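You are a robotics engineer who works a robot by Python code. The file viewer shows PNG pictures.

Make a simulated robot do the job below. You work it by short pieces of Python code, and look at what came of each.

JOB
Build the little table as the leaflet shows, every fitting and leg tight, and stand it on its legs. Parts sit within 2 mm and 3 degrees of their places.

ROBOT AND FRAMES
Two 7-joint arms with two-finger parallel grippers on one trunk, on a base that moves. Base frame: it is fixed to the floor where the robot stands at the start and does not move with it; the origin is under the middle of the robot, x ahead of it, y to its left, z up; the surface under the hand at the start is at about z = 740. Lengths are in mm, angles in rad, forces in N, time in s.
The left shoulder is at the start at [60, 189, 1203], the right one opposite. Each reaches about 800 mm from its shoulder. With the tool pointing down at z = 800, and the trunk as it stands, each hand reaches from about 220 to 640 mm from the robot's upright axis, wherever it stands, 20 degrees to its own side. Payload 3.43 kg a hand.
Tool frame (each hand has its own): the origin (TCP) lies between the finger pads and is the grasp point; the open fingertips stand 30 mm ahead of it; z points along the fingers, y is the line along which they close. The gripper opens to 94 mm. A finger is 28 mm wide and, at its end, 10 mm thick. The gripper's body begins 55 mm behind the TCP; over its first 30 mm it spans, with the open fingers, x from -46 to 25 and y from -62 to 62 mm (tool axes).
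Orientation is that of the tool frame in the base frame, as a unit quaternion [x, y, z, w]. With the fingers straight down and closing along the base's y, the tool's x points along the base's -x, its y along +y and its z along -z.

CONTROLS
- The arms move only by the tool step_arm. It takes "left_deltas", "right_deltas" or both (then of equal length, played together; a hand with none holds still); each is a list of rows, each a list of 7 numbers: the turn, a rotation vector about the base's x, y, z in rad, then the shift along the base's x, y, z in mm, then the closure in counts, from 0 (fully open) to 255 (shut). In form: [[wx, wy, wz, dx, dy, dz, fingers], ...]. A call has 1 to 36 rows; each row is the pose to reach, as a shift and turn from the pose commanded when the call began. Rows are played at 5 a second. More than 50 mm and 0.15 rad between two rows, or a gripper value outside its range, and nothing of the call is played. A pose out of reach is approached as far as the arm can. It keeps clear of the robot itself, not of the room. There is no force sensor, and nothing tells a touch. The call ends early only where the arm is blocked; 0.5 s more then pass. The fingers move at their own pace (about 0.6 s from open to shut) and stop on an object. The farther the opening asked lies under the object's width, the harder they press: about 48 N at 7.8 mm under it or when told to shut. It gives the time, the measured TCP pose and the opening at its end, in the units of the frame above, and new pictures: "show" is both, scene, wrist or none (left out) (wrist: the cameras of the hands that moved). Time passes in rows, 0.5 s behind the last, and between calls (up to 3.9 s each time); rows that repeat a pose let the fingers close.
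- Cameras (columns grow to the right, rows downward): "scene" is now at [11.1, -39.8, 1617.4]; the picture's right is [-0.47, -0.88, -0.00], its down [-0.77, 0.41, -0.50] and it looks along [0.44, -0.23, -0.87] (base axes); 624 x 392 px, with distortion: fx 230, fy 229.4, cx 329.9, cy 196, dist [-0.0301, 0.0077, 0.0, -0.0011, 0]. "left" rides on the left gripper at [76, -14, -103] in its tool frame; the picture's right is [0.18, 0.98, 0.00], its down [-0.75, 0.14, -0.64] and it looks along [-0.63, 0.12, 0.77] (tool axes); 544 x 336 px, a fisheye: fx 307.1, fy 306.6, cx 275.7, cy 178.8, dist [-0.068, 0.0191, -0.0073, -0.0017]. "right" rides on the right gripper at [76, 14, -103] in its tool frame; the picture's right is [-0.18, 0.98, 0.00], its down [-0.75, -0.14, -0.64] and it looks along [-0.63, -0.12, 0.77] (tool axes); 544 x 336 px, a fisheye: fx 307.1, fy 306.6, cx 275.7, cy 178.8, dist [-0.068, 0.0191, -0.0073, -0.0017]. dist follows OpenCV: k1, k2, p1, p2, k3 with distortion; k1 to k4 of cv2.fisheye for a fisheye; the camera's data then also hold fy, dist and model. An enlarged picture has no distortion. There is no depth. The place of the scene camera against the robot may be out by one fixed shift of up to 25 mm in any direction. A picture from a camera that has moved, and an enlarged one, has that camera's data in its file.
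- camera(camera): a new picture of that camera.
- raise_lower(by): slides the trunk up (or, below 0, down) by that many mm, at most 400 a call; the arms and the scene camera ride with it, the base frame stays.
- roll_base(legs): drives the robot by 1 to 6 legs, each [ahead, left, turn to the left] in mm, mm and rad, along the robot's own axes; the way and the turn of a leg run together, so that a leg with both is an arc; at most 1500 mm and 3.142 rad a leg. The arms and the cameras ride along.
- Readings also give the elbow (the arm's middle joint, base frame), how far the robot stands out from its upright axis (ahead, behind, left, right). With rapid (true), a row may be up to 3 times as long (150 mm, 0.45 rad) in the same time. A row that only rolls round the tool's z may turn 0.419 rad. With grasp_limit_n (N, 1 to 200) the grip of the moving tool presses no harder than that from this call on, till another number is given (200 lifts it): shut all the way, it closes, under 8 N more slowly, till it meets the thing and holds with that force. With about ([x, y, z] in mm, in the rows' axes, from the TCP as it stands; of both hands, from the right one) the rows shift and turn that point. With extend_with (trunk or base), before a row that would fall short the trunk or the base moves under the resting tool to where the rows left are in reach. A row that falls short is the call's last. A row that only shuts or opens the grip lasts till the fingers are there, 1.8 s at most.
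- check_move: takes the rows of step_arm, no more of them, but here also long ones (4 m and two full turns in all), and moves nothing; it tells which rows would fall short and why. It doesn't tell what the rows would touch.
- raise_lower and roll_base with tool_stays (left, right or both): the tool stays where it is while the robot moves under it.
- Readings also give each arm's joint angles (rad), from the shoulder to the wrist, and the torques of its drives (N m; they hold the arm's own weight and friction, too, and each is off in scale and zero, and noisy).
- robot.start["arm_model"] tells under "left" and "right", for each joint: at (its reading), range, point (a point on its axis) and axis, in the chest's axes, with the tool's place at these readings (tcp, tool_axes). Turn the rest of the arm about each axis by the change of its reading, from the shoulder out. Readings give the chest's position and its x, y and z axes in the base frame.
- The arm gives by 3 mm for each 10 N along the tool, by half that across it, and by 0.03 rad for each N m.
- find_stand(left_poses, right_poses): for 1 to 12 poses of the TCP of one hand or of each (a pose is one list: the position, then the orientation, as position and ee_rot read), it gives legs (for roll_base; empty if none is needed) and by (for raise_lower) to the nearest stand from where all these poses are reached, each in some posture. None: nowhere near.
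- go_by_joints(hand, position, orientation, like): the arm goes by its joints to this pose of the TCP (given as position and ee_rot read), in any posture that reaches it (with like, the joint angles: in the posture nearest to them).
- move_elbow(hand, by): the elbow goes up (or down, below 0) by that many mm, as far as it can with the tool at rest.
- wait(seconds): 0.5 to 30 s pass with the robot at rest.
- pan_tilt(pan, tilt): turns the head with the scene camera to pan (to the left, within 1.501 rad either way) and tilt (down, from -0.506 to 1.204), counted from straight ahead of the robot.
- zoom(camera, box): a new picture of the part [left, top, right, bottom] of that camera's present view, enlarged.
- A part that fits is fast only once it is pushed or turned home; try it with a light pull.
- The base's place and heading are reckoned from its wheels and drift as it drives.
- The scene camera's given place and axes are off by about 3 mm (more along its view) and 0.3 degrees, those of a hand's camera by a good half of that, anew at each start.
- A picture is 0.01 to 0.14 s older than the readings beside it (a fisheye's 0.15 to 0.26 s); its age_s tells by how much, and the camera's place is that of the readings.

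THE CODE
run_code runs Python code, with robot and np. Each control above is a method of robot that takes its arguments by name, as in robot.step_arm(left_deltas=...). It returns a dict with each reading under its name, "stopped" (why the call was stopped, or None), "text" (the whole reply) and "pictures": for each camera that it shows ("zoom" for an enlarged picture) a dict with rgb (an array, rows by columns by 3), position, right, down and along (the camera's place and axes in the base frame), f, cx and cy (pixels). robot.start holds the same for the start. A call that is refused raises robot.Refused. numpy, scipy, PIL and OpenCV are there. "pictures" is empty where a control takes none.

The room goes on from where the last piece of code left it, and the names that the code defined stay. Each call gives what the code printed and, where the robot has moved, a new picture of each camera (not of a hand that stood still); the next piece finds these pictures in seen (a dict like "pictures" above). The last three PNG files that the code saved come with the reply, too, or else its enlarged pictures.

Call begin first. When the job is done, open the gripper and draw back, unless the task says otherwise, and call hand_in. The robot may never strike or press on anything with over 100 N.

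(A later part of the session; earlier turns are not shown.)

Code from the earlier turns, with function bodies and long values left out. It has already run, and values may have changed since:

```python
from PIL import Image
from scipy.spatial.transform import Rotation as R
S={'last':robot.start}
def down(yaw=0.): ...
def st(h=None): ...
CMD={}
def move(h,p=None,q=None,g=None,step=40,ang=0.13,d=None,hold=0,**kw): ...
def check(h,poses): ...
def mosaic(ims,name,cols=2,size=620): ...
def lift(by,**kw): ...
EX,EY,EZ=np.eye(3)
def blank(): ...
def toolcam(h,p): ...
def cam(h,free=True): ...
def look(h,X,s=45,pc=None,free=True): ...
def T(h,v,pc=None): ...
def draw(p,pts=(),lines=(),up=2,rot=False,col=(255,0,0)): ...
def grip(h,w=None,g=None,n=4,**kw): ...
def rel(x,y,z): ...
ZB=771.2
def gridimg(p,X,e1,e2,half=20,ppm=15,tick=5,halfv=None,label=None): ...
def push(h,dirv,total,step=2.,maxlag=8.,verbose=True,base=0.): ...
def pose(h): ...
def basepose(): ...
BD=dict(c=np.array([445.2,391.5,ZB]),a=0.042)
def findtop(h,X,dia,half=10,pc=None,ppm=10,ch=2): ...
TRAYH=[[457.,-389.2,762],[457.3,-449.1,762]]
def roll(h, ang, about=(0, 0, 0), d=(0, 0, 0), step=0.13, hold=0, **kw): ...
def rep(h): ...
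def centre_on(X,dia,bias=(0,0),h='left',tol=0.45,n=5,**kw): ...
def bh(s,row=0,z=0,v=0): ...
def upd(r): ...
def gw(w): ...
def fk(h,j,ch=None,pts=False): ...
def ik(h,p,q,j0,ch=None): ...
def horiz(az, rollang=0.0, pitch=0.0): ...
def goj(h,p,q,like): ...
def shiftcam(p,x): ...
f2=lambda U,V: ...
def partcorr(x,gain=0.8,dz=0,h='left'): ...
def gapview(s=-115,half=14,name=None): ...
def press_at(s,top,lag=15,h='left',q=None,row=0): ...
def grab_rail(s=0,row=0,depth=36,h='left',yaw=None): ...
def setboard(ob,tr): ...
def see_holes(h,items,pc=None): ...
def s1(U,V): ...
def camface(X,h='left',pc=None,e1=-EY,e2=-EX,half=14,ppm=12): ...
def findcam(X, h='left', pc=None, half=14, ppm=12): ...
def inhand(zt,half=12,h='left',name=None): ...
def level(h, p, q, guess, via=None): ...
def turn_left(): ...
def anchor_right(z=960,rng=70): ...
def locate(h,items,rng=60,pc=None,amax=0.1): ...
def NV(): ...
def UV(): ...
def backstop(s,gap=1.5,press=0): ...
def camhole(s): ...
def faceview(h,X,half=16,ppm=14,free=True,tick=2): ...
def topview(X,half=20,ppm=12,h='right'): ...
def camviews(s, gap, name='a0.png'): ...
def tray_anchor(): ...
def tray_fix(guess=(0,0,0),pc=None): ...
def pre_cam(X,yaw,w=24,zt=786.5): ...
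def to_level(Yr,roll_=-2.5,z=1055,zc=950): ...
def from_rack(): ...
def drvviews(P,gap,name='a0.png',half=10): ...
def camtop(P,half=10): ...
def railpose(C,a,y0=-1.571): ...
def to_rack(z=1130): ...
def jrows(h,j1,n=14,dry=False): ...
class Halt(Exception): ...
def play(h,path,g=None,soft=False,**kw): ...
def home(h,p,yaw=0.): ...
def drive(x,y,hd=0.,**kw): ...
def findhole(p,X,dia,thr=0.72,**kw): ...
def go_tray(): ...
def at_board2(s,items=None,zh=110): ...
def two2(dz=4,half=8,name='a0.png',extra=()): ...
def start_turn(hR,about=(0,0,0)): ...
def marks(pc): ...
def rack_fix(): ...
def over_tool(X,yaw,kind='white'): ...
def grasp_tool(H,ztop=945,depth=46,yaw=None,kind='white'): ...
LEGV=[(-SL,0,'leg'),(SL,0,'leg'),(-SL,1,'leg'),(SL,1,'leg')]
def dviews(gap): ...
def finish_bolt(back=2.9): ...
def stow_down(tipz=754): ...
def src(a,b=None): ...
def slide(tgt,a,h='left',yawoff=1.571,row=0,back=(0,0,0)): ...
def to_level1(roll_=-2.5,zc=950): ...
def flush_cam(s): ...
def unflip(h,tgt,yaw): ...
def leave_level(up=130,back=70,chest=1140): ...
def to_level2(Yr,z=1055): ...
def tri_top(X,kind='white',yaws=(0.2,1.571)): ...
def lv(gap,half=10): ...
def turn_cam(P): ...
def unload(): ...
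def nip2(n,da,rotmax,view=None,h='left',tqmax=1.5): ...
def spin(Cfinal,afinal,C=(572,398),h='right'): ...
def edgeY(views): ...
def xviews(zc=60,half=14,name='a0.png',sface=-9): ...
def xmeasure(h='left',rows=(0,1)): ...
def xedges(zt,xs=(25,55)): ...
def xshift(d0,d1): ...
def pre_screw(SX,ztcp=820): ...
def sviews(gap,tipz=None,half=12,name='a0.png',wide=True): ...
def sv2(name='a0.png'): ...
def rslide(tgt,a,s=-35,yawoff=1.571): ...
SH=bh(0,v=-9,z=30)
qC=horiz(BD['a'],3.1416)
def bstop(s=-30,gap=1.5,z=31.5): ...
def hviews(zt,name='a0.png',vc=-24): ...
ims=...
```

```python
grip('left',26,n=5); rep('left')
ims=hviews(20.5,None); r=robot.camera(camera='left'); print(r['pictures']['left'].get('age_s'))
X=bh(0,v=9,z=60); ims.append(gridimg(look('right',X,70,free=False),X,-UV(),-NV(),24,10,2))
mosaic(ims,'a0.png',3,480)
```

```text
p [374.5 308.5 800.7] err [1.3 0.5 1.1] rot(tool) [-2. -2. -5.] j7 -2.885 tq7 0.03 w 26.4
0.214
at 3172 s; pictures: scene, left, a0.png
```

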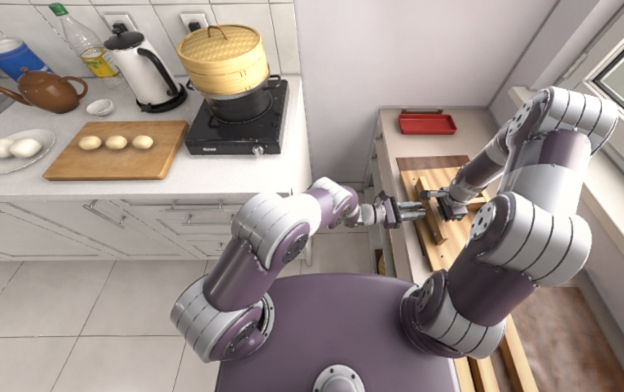

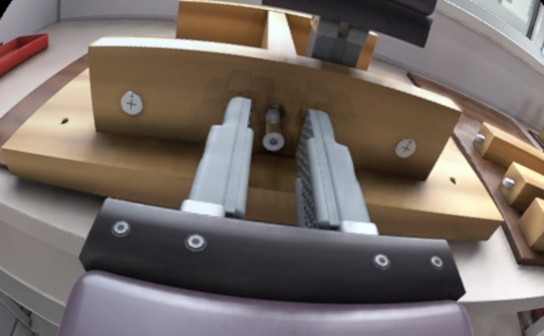

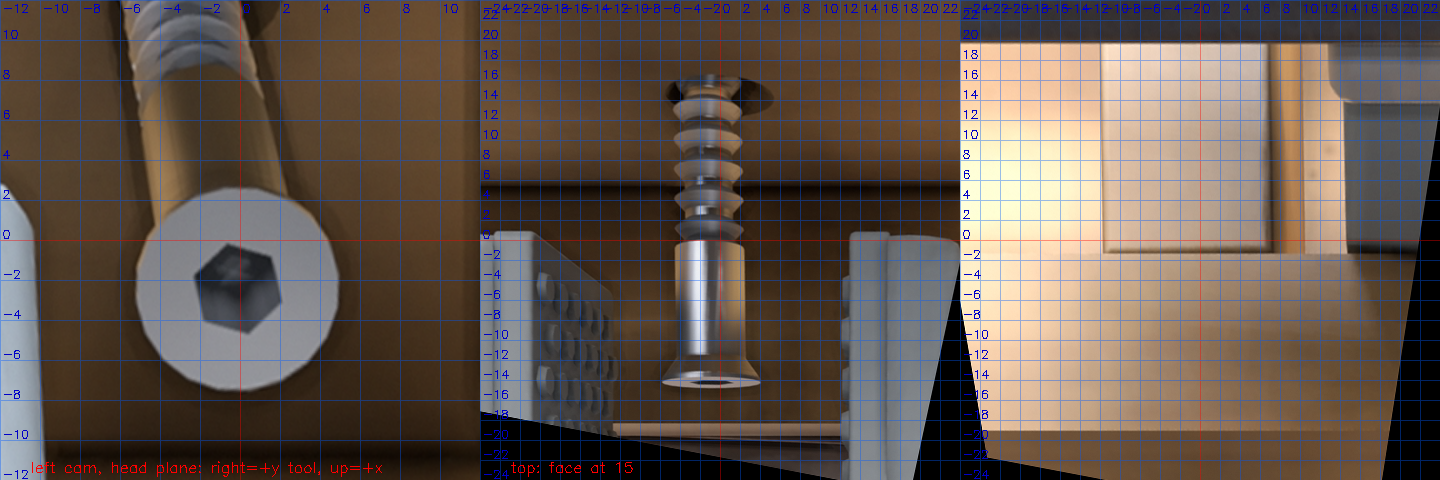

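```python
move('right',d=NV()*6); move('right',d=[0,0,95],step=20)
move('right',bh(-14,v=20,z=200),down(BD['a']),g=gw(45),hold=4)
xmeasure('right')
```

```text
at 3175 s; pictures: scene, right, a0.png
```

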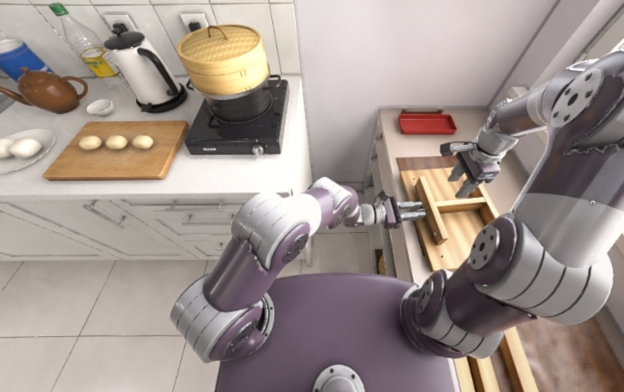

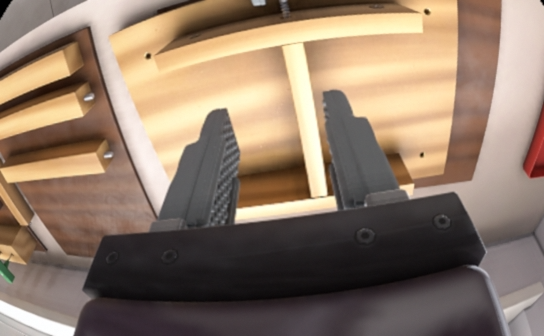

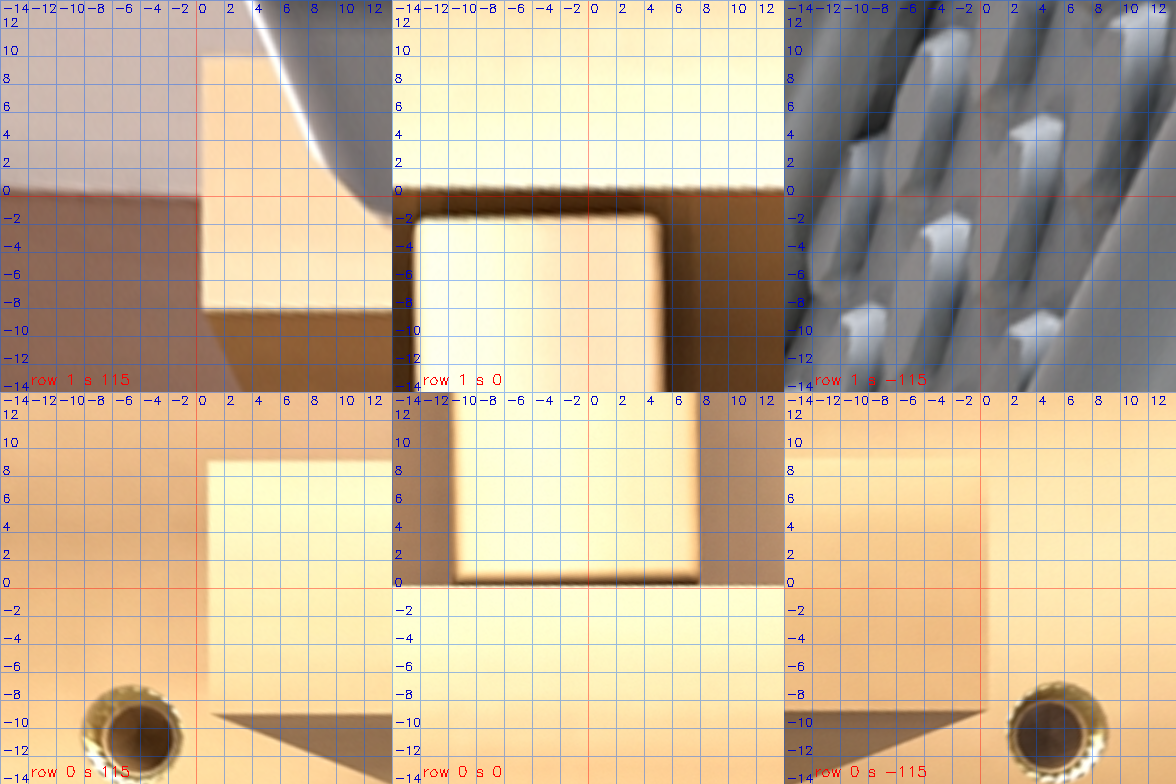

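```python
BD['c']=BD['c']-UV()*0.6
XG=bh(0,v=45,z=48)
move('right',XG+[0,0,75],down(BD['a']),g=gw(42),hold=1); move('right',XG,step=12,hold=2); rep('right')
def xhold(name='a0.png'):
    pc=cam('right',free=False); ims=[]
    X=bh(0,v=20,z=59.5); z=look('right',X,130,pc); ims.append(gridimg(z,X,-UV(),-NV(),40,6,5,label='top plane; rail inner edge at -11'))
    X=bh(0,v=9,z=59.5); z=look('right',X,45,pc); ims.append(gridimg(z,X,-UV(),-NV(),12,20,2,label='near end'))
    X=bh(0,v=-20,z=30); z=look('right',X,70,pc); ims.append(gridimg(z,X,-UV(),-NV(),20,12,2,label='screw; face at 11'))
    mosaic(ims,name,3,480); return pc
xhold();
```

```text
p [474.4 315.6 818.8] err [ 0.5  0.4 -0.4] rot(tool) [-4.  1.  2.] j7 0.998 tq7 -0.1 w 41.7
Traceback (most recent call last):
  File "code363", line 8, in xhold
    X=bh(0,v=-20,z=30); z=look('right',X,70,pc); ims.append(gridimg(z,X,-UV(),-NV(),20,12,2,label='screw; face at 11'))
                                                            ~~~~~~~^^^^^^^^^^^^^^^^^^^^^^^^^^^^^^^^^^^^^^^^^^^^^^^^^^^
  File "code32", line 3, in gridimg
    im=rect(p,X,e1,e2,half,ppm,halfv).copy(); n=im.shape[1]; m=im.shape[0]
       ~~~~^^^^^^^^^^^^^^^^^^^^^^^^^^
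  File "code18", line 10, in rect
    uv=proj(p,P.reshape(-1,3)).reshape(len(b),len(a),2).astype(np.float32)
       ~~~~^^^^^^^^^^^^^^^^^^^
  File "code4", line 17, in proj
    X=np.atleast_2d(np.array(X,float))-np.array(p['position'])
                                                ~^^^^^^^^^^^^
TypeError: 'NoneType' object is not subscriptable
at 3179 s; pictures: scene, right, 5002_zoom.png, 5003_zoom.png
```

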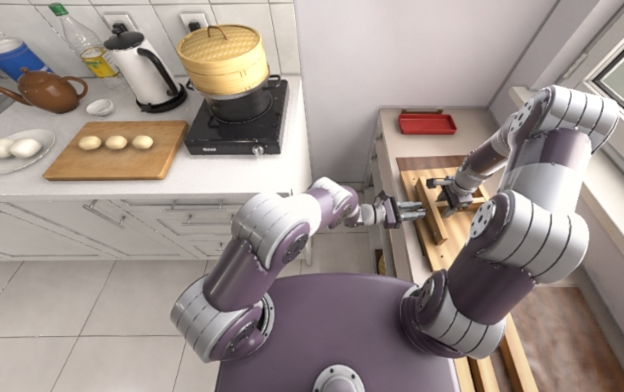

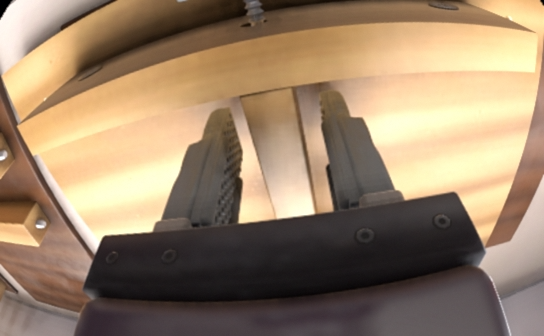

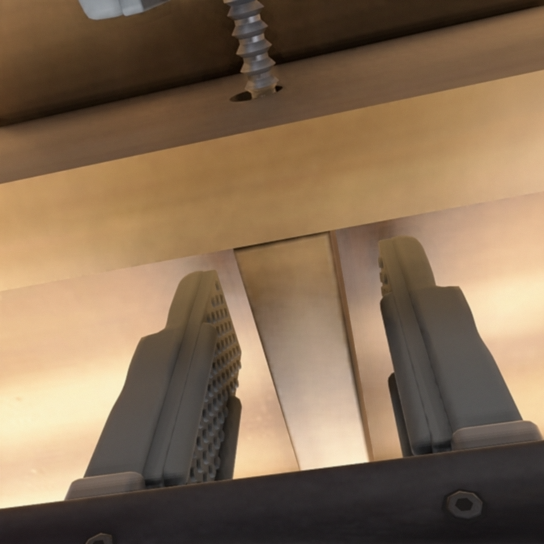

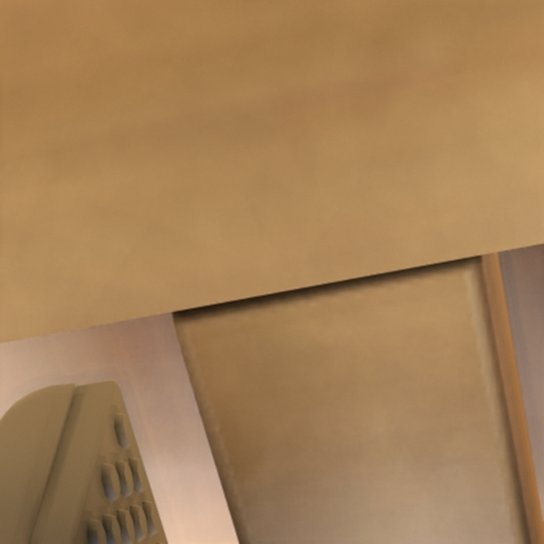

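```python
move('right',d=-NV()*13,step=6,hold=2)
def lookx(h,X,s,pc):
    for dv in (0,5,10,15,20,30):
        z=look(h,X+NV()*dv,s+dv*2,pc)
        if z is not None: return z
def xhold(name='a0.png'):
    pc=cam('right',free=False); ims=[]
    X=bh(0,v=25,z=59.5); z=lookx('right',X,130,pc); ims.append(gridimg(z,X,-UV(),-NV(),40,6,5,label='top plane; rail inner edge at -16'))
    X=bh(0,v=9,z=59.5); z=lookx('right',X,45,pc); ims.append(gridimg(z,X,-UV(),-NV(),12,20,2,label='near end'))
    X=bh(0,v=-22,z=30); z=lookx('right',X,70,pc); ims.append(gridimg(z,X,-UV(),-NV(),20,12,2,label='screw; face at 13'))
    if name: mosaic(ims,name,3,480)
    return ims
i0=xhold(None)
print(grip('right',g=255,n=6)); rep('right')
mosaic(i0+xhold(None),'a0.png',3,480)
```

```text
21.9
p [461.6 314.6 818.8] err [ 0.6  0.5 -0.4] rot(tool) [-3.  3.  2.] j7 1.025 tq7 0.0 w 21.9
at 3181 s; pictures: scene, right, a0.png
```

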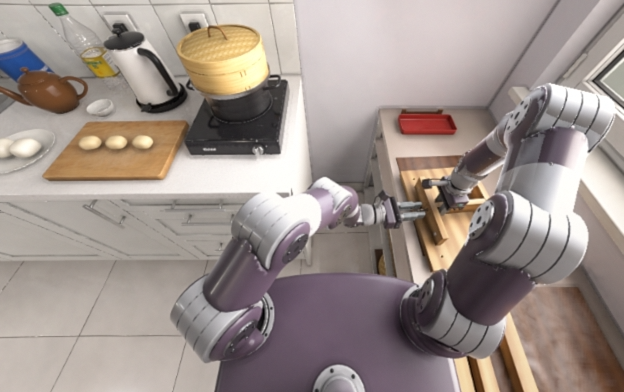

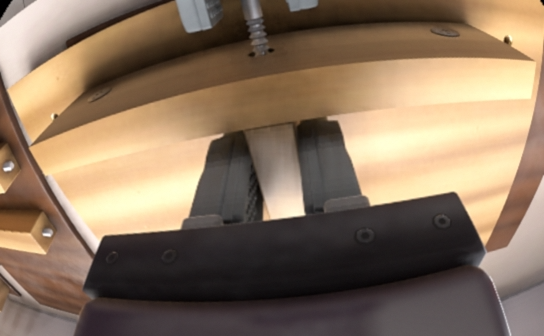

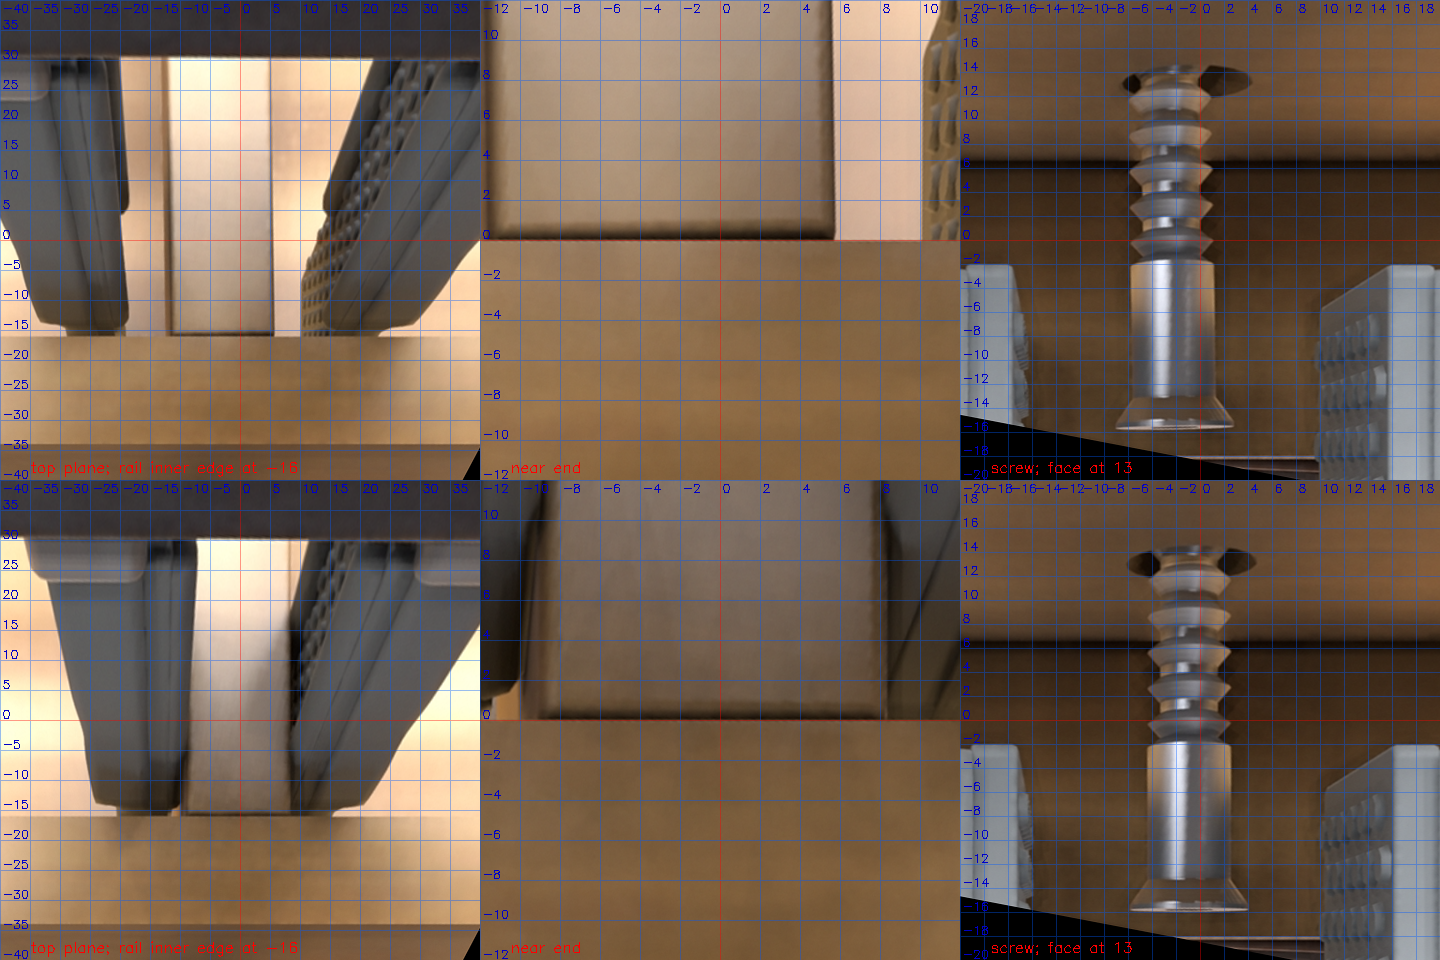

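```python
move('left',d=-NV()*3.5,hold=2); ims=hviews(20.5,None)
roll('left',-2.84,step=0.2,hold=3); ims+=hviews(20.5,None)
roll('left',-2.84,step=0.2,hold=3); ims+=hviews(20.5,None); rep('left')
mosaic(ims,'a0.png',4,360)
```

```text
p [369.2 306.9 801.5] err [-0.6 -0.9  1.9] rot(tool) [-6.  1. -2.] j7 2.683 tq7 -0.03 w 26.4
at 3190 s; pictures: scene, left, a0.png
```

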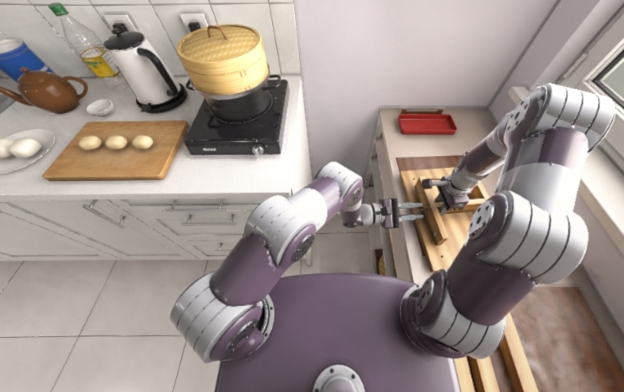

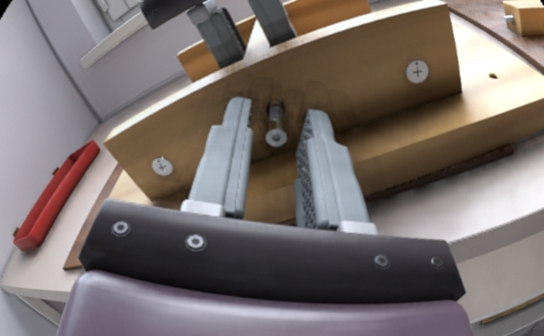

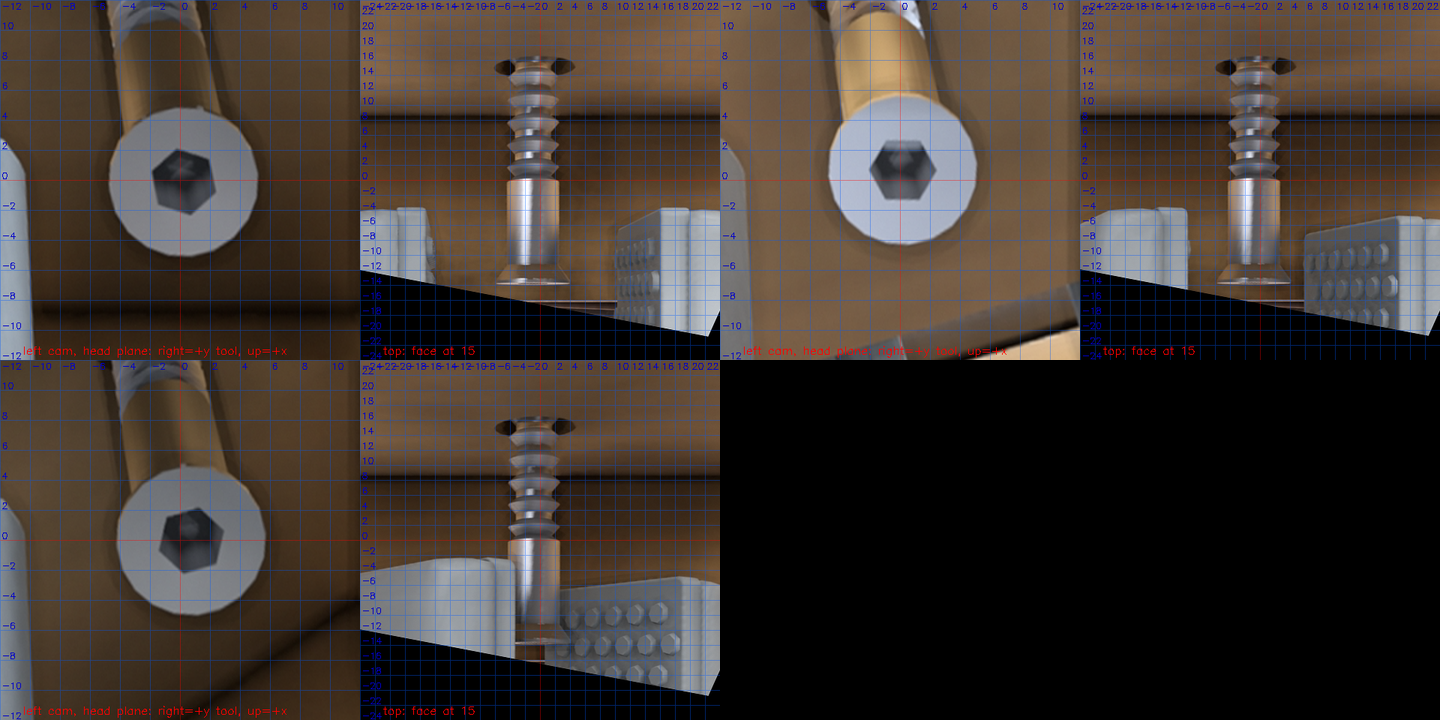

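```python
print(grip('left',g=255,n=6)); rep('left'); ims=hviews(20.5,None)
for i in range(3):
    r=roll('left',[0.5,2.0,3.1][i],d=NV()*[0.2,0.7,1.1][i],step=0.2,hold=3); rep('left'); ims+=hviews(20.5,None)
grip('left',26,n=5); ims+=hviews(20.5,None); rep('right')
mosaic(ims,'a0.png',4,360)
```

```text
7.5
p [369.  306.8 801.5] err [-0.8 -1.   1.9] rot(tool) [-6. -0. -6.] j7 2.683 tq7 0.01 w 7.5
p [369.4 306.9 801.2] err [-0.6 -0.8  1.6] rot(tool) [-1.  3. -4.] j7 2.189 tq7 -0.08 w 8.7
p [370.9 307.  799.3] err [ 0.2 -0.8 -0.3] rot(tool) [ 0.  5. -1.] j7 0.204 tq7 -0.22 w 8.6
p [371.9 307.1 799.5] err [ 0.1 -0.8 -0.1] rot(tool) [ 2. -2. -8.] j7 -2.808 tq7 -0.13 w 8.3
p [461.6 314.5 818.7] err [ 0.7  0.4 -0.5] rot(tool) [-1.  2.  2.] j7 1.021 tq7 -0.16 w 21.9
at 3200 s; pictures: scene, left, a0.png
```

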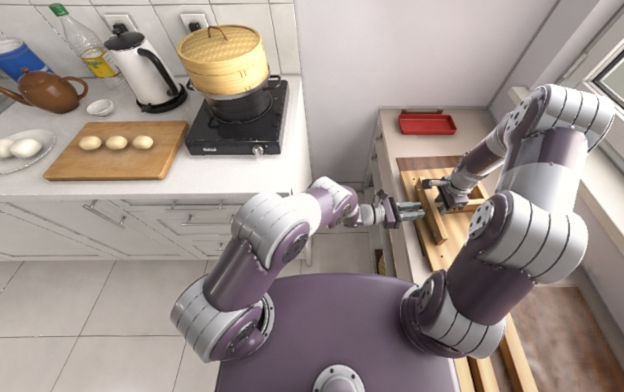

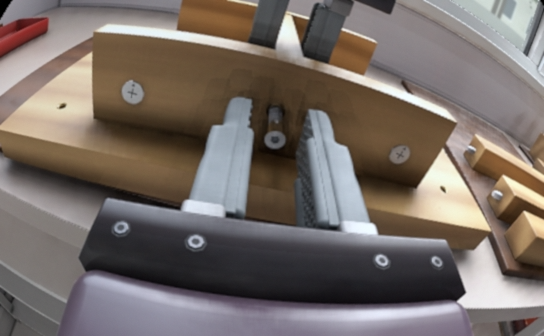

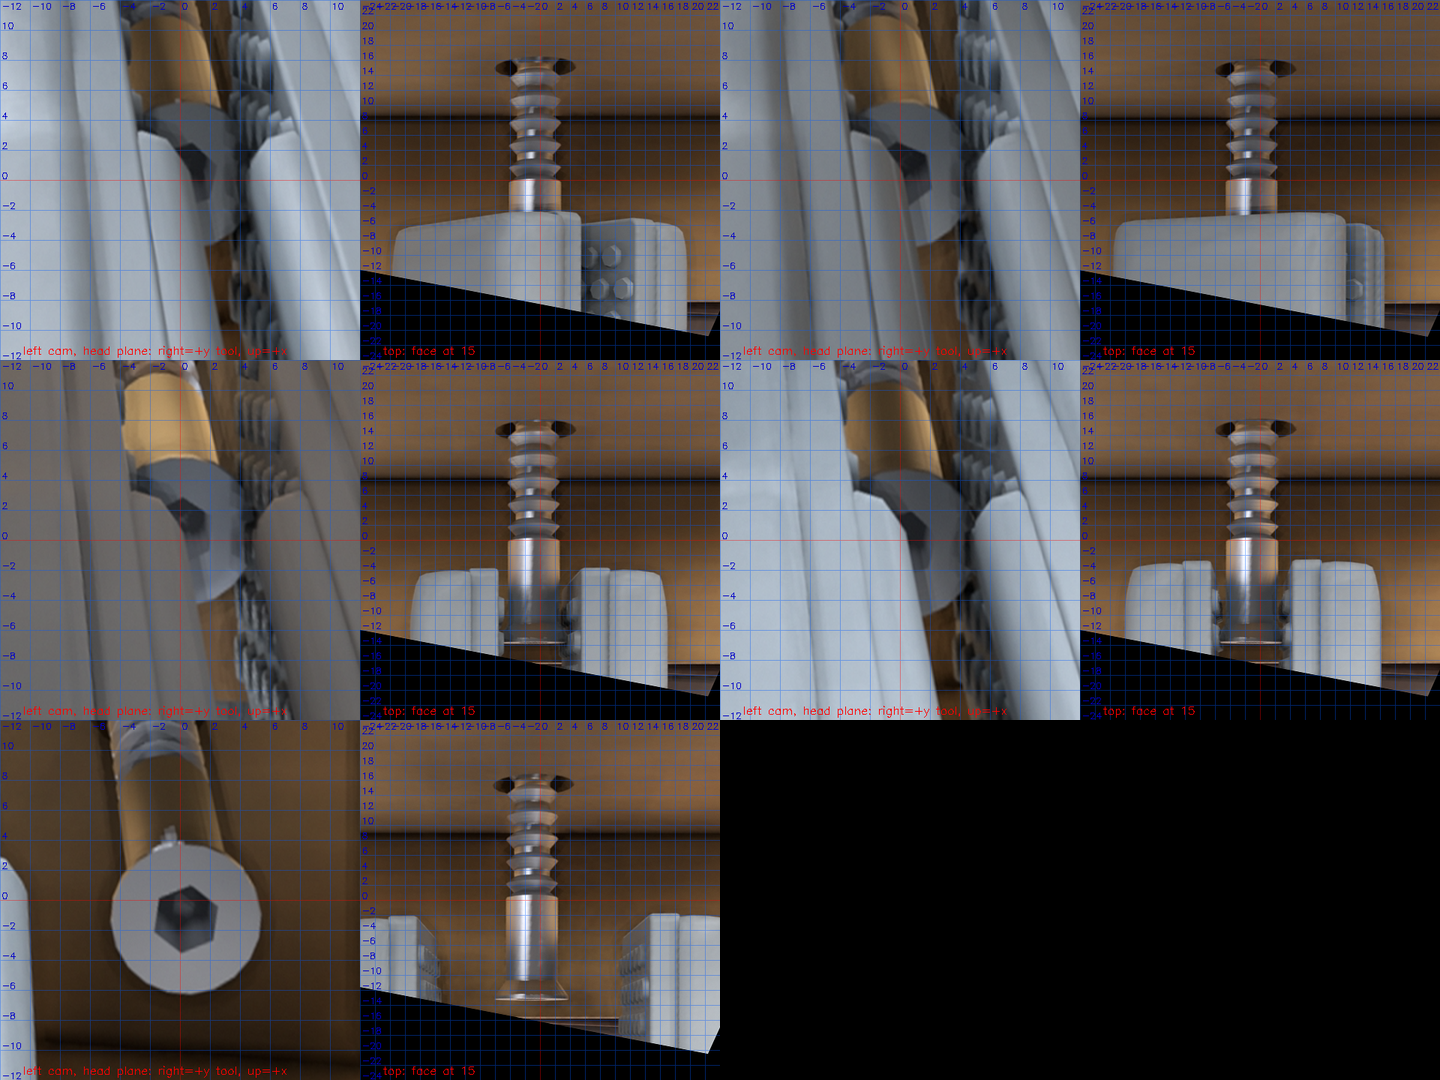

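```python
move('left',d=-NV()*45,step=12); move('left',[262,228,915],horiz(0.3,-2.5))
grip('right',42); move('right',d=[0,0,80],step=20)
def spin2(Cfinal,afinal,C=(560,398),h='right',s=35):
    a0=BD['a']; zt=ZB+54; C=np.r_[C,zt]
    def rp(C,a): return C+R.from_euler('z',a).apply([-95,s,0]),down(a-1.571)
    Cf=np.r_[np.array(Cfinal[:2])+R.from_euler('z',afinal).apply([95,0,0])[:2],zt]
    t_=check(h,[(bh(s,z=150),down(a0-1.571)),rp(C,a0),rp(C,a0+1),rp(C,a0+2),rp(C,a0+3.1)]); print(t_)
    if 'every row' not in t_: raise Halt('reach')
    move(h,bh(s,z=150),down(a0-1.571),g=gw(50))
    grab_rail(s=s,h=h,yaw=a0-1.571)
    if not 19<S['last']['right_grip_width']<24: raise Halt('rail grip')
    move(h,*rp(C,a0),step=10); rep(h)
    aa=np.linspace(a0,np.pi+afinal+0.03,7)
    for x0,x1 in zip(aa[:-1],aa[1:]):
        play(h,[rp(C,x) for x in np.linspace(x0,x1,9)[1:]]); rep(h)
        if S['last'][h+'_grip_width']>28: raise Halt('pried')
    move(h,*rp(Cf,np.pi+afinal+0.01),step=8); rep(h)
    e=pose(h)[0]-CMD[h][0]; e[2]=0; move(h,d=e*0.8); grip(h,46); move(h,d=[0,0,65],step=20,soft=True)
    BD['c']=np.r_[Cfinal[:2],ZB]+e; BD['a']=afinal
spin2((426,312),0.10)
move('right',bh(-14,v=20,z=200),down(BD['a']),g=gw(45),hold=4)
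pc=cam('right'); ob,tr=locate('right',LEGV[:3],rng=40,amax=0.15,pc=pc); print(np.round(np.array(ob)-np.array(tr),1))
if len(ob)>=2: setboard(ob,tr)
xmeasure('right')
```

```text
every row is in reach
width 22.0
p [427.6 347.3 824.7] err [ 1.6  1.2 -0.5] rot(tool) [-1. -3.  0.] j7 2.719 tq7 -0.05 w 22.0
p [461.8 422.7 824.8] err [-0.5 -1.8 -0.4] rot(tool) [  3. -20.  24.] j7 2.73 tq7 -0.83 w 22.0
p [464.2 371.2 825. ] err [ 1.9 -0.2 -0.2] rot(tool) [ 0.  0. 37.] j7 2.159 tq7 -1.49 w 23.4
p [490.5 326.2 825.8] err [1.3 0.5 0.6] rot(tool) [-2.  1. 36.] j7 1.518 tq7 -1.71 w 24.6
p [534.9 300.2 824.7] err [-0.7  0.4 -0.5] rot(tool) [-4. -1. 35.] j7 0.85 tq7 -1.42 w 24.7
p [590.3 301.  824.3] err [ 1.7  0.1 -0.9] rot(tool) [-2.  4. 31.] j7 0.218 tq7 -1.44 w 24.7
p [633.9 328.9 826.1] err [0.  0.1 0.9] rot(tool) [-1.  4. 32.] j7 -0.335 tq7 -1.48 w 25.3
p [659.  375.9 825.3] err [0.3 0.3 0.1] rot(tool) [-4.  2. 40.] j7 -0.834 tq7 -1.67 w 25.4
p [620.6 300.9 825.5] err [1.8 3.8 0.3] rot(tool) [  5. -11.  22.] j7 -0.885 tq7 -1.07 w 23.0
coarse 70 -0.09 [-2. 10.  0.] 2 fine
[[-9.6 16.   0. ]
 [12.5 15.1  0. ]]
board [429.2 331.4 771.2] 0.0263 res 1.17
at 3235 s; pictures: scene, right, left, n.png, a0.png
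```

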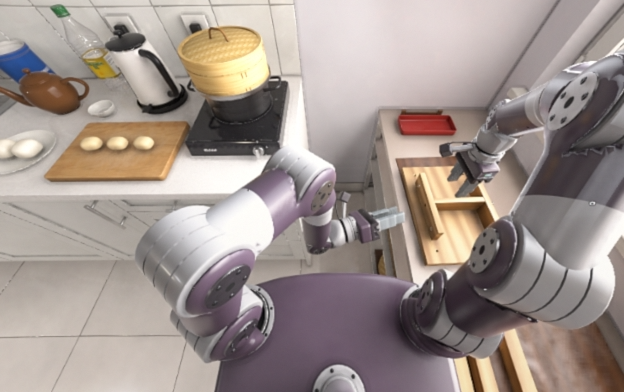

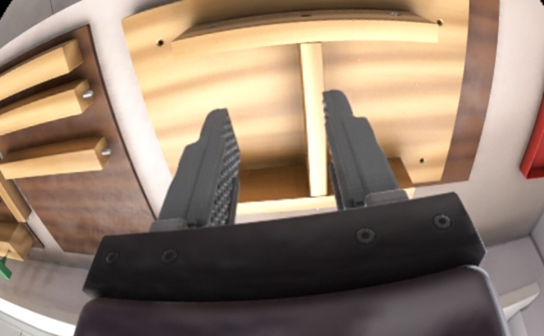

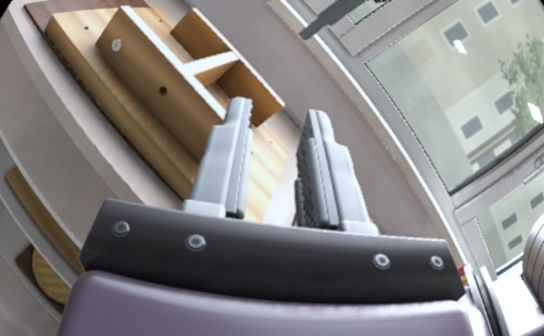

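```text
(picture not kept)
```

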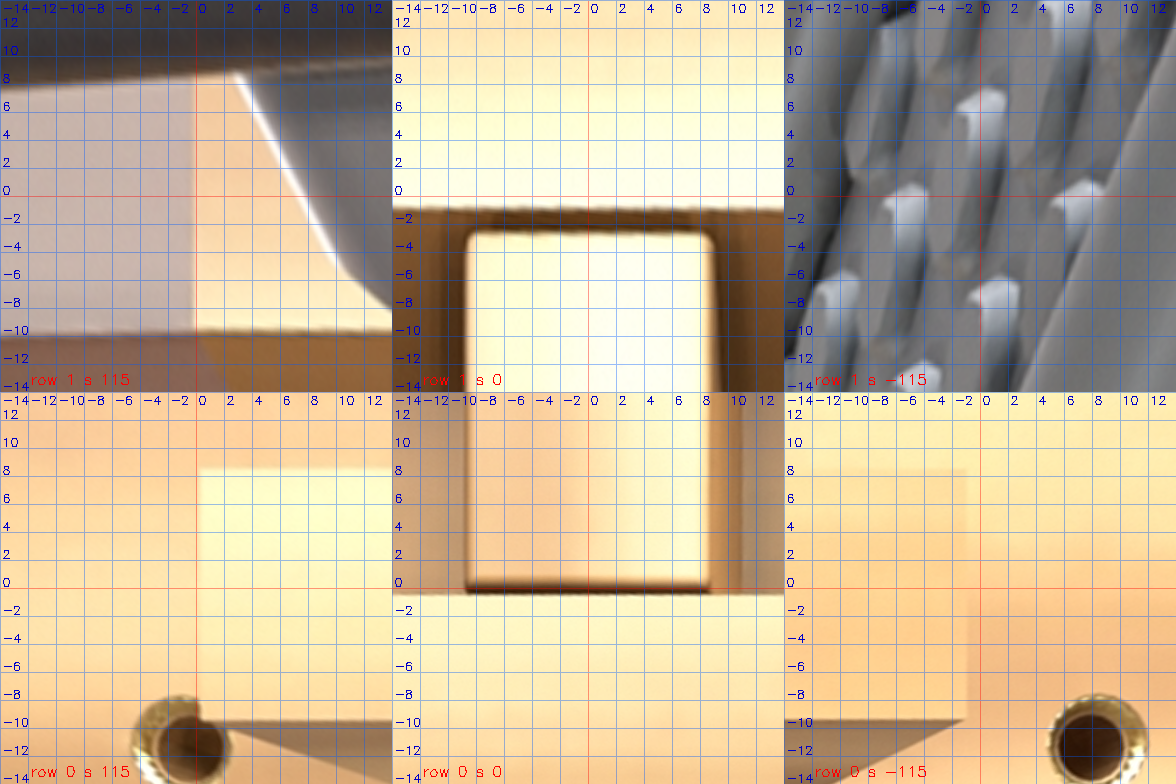

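```python
rslide([438,306],0.13)
move('right',bh(-25,v=-10,z=170),down(0.1),g=0,hold=2)
pc=cam('right'); ob,tr=see_holes('right',LEGV[:2],pc); print(np.round(np.array(ob)-np.array(tr),1))
if len(ob)>=2: setboard(ob,tr)
def leave2(chest=1140):
    move('right',d=[0,0,40],g=255)
    lift(1160-S['last']['chest position'][2])
    move('right',rel(200,-420,1020),down(basepose()[2]-0.8))
    drive(20,-360,basepose()[2]); hd=basepose()[2]
    move('left',rel(350,-100,980),horiz(hd-1.07,-2.3)); move('left',rel(420,30,980),horiz(hd-0.37,-1.5,0.3))
    try: home('left',rel(400,200,980),yaw=hd)
    except robot.Refused as ex:
        print('refused',ex); lift(1240-S['last']['chest position'][2])
        j=np.array(S['last']['left_joint angles'])
        if not jrows('left',[0.3,0.0,0.76,1.85,0,-0.36,-0.3],n=18): raise Halt('jrows')
        j1=np.array(S['last']['left_joint angles']); j1[5]=0.4; j1[4]=0
        p,q=fk('left',j1); p=p+[0,0,40]; j2,e=ik('left',p,q,j1); goj('left',p,q,j2); move('left',rel(400,200,1090),down(hd))
    if abs(chest-S['last']['chest position'][2])>25: lift(chest-S['last']['chest position'][2])
    drive(20,-360,0)
leave2(); st(); blank()
```

```text
width 22.0
p [431.1 298.8 825.9] err [1.  2.4 0.7] rot(tool) [-3. -2. -1.] j7 -0.435 tq7 -0.24 w 22.0
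p [442.7 273.3 825.4] err [0.1 2.  0.2] rot(tool) [-3. -7. 12.] j7 -0.604 tq7 -0.29 w 22.0
[[-2.2 -1.1  0. ]
 [ 2.3 -1.4  0. ]]
board [438.2 306.7 771.2] 0.1155 res 0.43
left [0.019, 0.311, 0.442, 1.909, -0.003, 0.483, -0.016]
left p [ 404.6 -148.4  954. ] x [-0.999, -0.032, 0.003] z [-0.003, 0.003, -1.0] grip 26.4 j [0.019, 0.311, 0.442, 1.911, -0.007, 0.482, -0.016]
right p [ 231.3 -768.7  994.1] x [-0.721, 0.693, 0.003] z [-0.004, 0.0, -1.0] grip 0.1 j [1.011, -0.059, 0.611, 2.07, -0.005, 0.522, -0.204]
base [16.359, -357.763, 0.036] chest z 1142.0 out [444.0, 250.0, 258.0, 471.0] t 3268.3 stopped None
at 3268 s; pictures: scene, right, left, n.png
```

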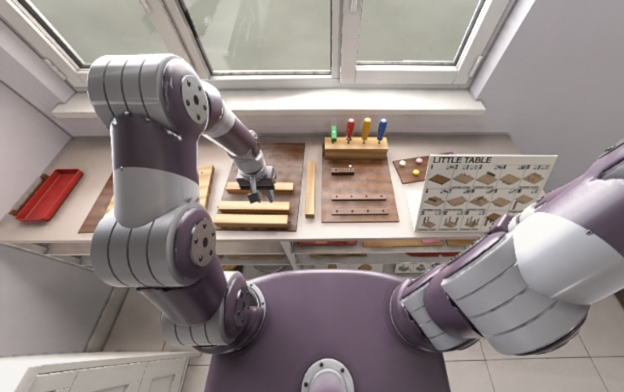

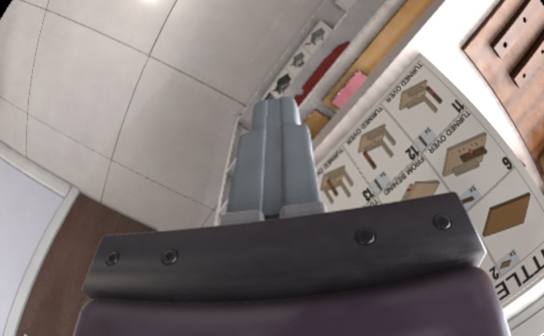

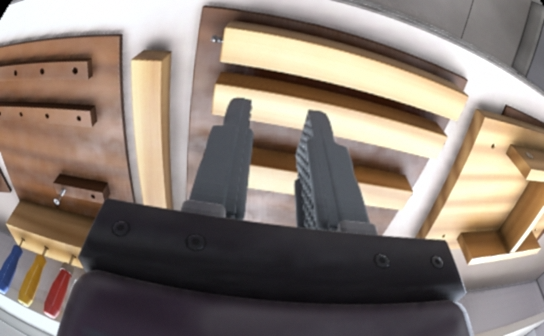

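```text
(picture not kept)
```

```python
drive(50,-600,0)
move('left',(460,-430,900),down(0),g=0,hold=2); pc=cam('left')
a=gridimg(pc,[480,-420,762],-EY,-EX,130,4,20,halfv=80); Image.fromarray(a).save('a0.png'); print(TRAYH)
z=look('scene',[768,-478,860],70); draw(z).save('a1.png')
```

```text
[[457.0, -389.2, 762], [457.3, -449.1, 762]]
at 3272 s; pictures: scene, right, left, a0.png, a1.png
```

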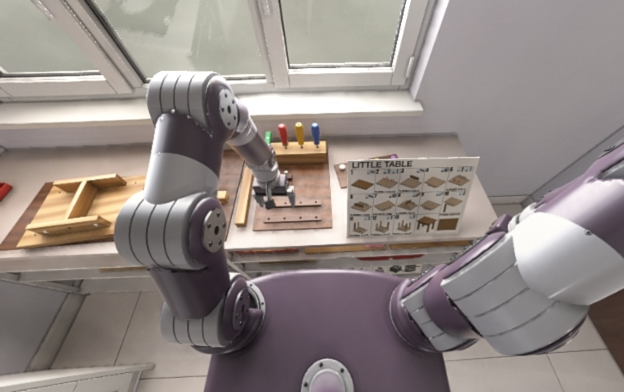

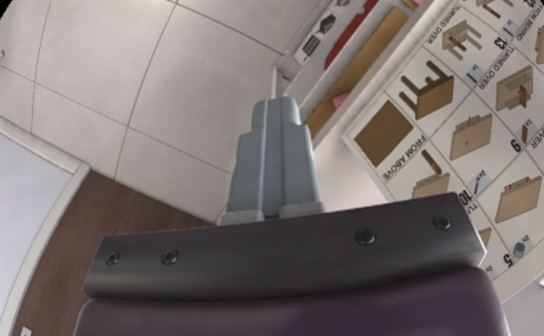

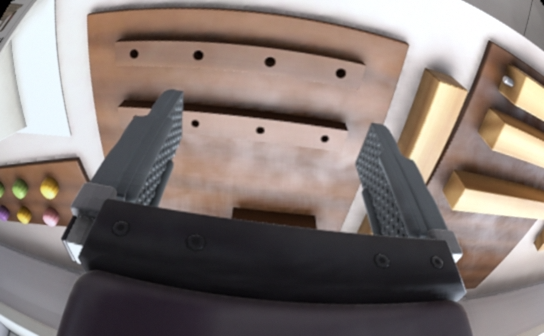

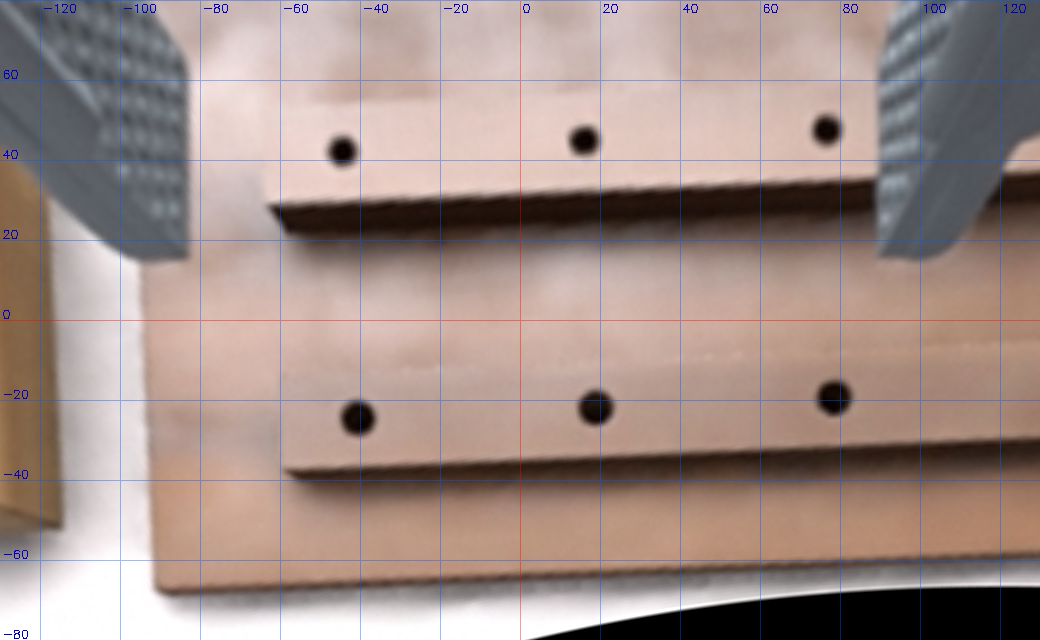

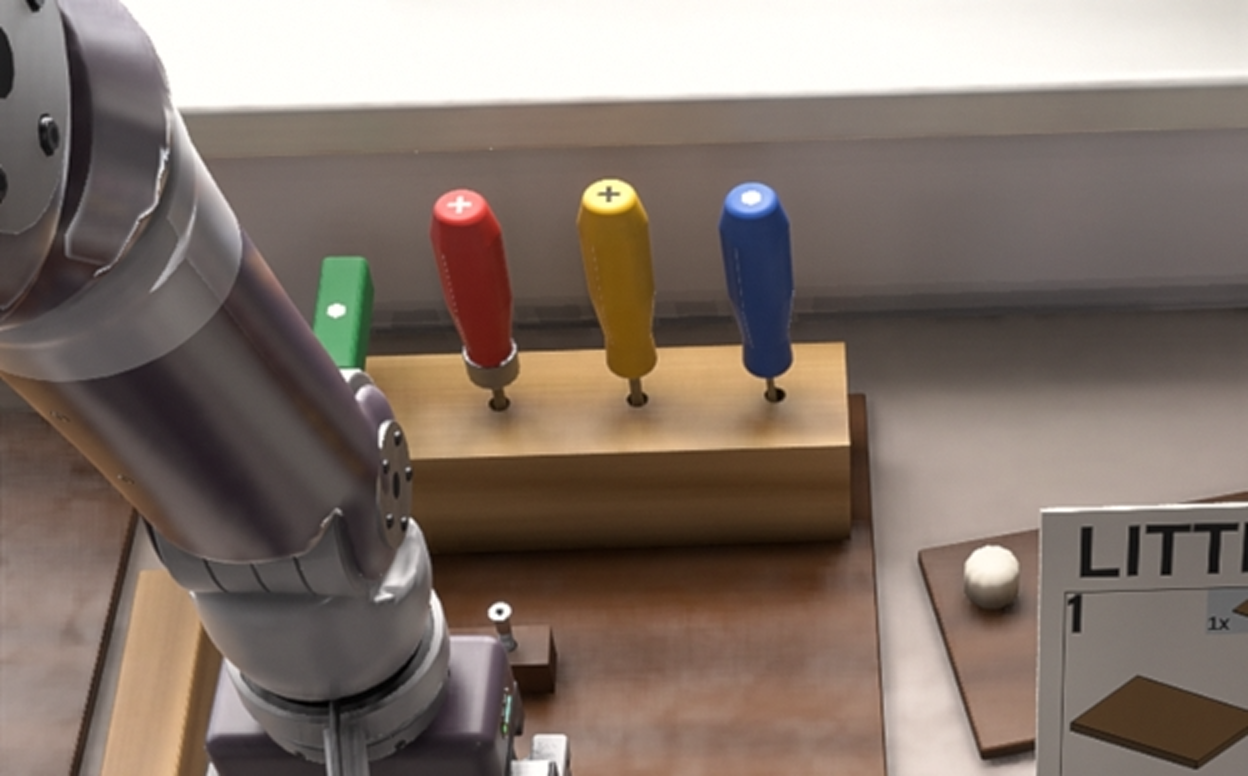

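```python
tray_fix(guess=(-1,10,0),pc=pc); st('left')
move('left',[500,-430,900]); drive(75,-600,0)
SX=np.array([653,-448,799.5])
move('left',[640,-448,870],down(0),g=gw(40),hold=3)
pc=cam('left'); Image.fromarray(gridimg(look('left',SX,70,pc),SX,-EY,-EX,30,10,5)).save('a0.png')
P,im=findtop('left',SX,10,half=20,pc=pc); print(P)
```

```text
2 tray holes
reanchor: angle -0.0384 shift [  0.1 -10.4] res 0.17 base [  42.58 -596.27   -0.04]
left p [ 457.6 -444.6  897.8] x [-0.999, 0.04, -0.001] z [0.001, -0.004, -1.0] grip 94.1 j [-0.054, 0.469, 0.492, 1.81, 0.01, 0.365, 0.042]
[ 653.05 -447.75  799.5 ]
at 3276 s; pictures: scene, right, left, a0.png
```

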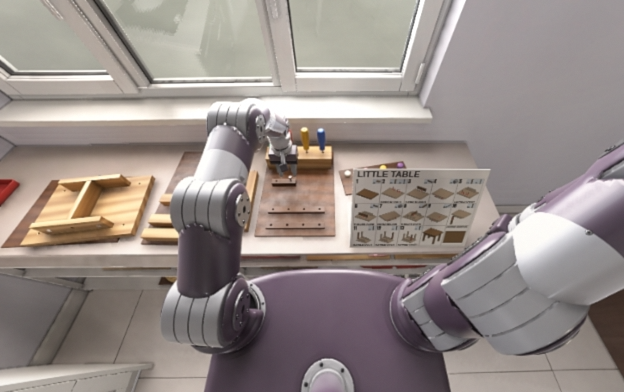

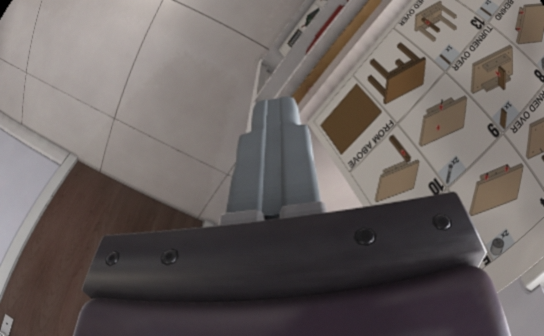

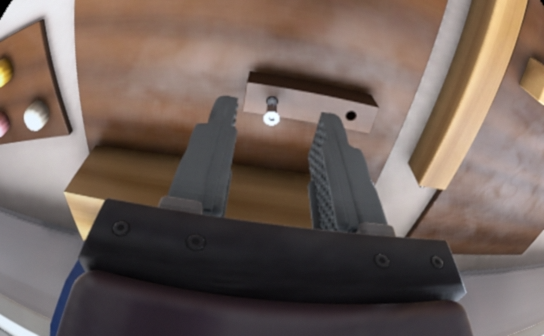

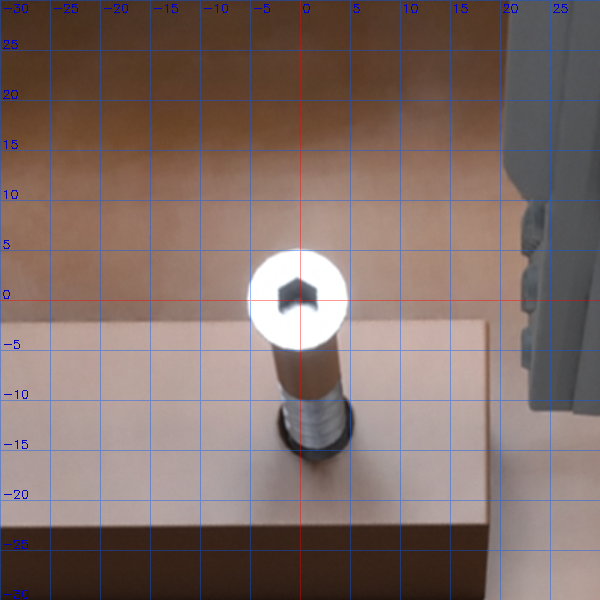

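```python
zt=pre_screw(SX)
centre_on(SX,10,tol=0.6,n=3); a=inhand(zt,half=16)
w=grip('left',g=255,n=6); print(w); rep('left'); b_=inhand(zt,half=16)
if not 7<w<11.5: raise Halt('grip')
move('left',d=[0,0,32],step=5); move('left',d=[0,0,30],step=15,hold=2); rep('left')
z=toolcam('left',look('left',T('left',[0,0,45]),60))
c=np.array(draw(z,[[0,0,zz] for zz in (20,30,40,50,60,70)],rot=True))
mosaic([a,b_,c],'a0.png',3,400)
```

```text
top [ 654.25 -446.55  799.5 ]
centre err [-0.65  0.31]
centre err [-0.17  0.32]
p [ 652.  -448.   820.1] err [-1.7 -1.7  0.1] rot(tool) [ 3. -3.  2.] j7 0.063 tq7 -0.04 w 25.8
centre err [1.22 0.17]
centre err [0.71 0.26]
centre err [-0.91 -0.86]
8.2
p [ 654.3 -446.6  819.4] err [-0.2  0.  -0.6] rot(tool) [-1. -2.  4.] j7 0.063 tq7 0.02 w 8.2
p [ 655.9 -447.3  882.7] err [ 1.3 -0.7  0.7] rot(tool) [-1. -2.  4.] j7 0.063 tq7 0.04 w 8.2
at 3286 s; pictures: scene, left, a0.png
```

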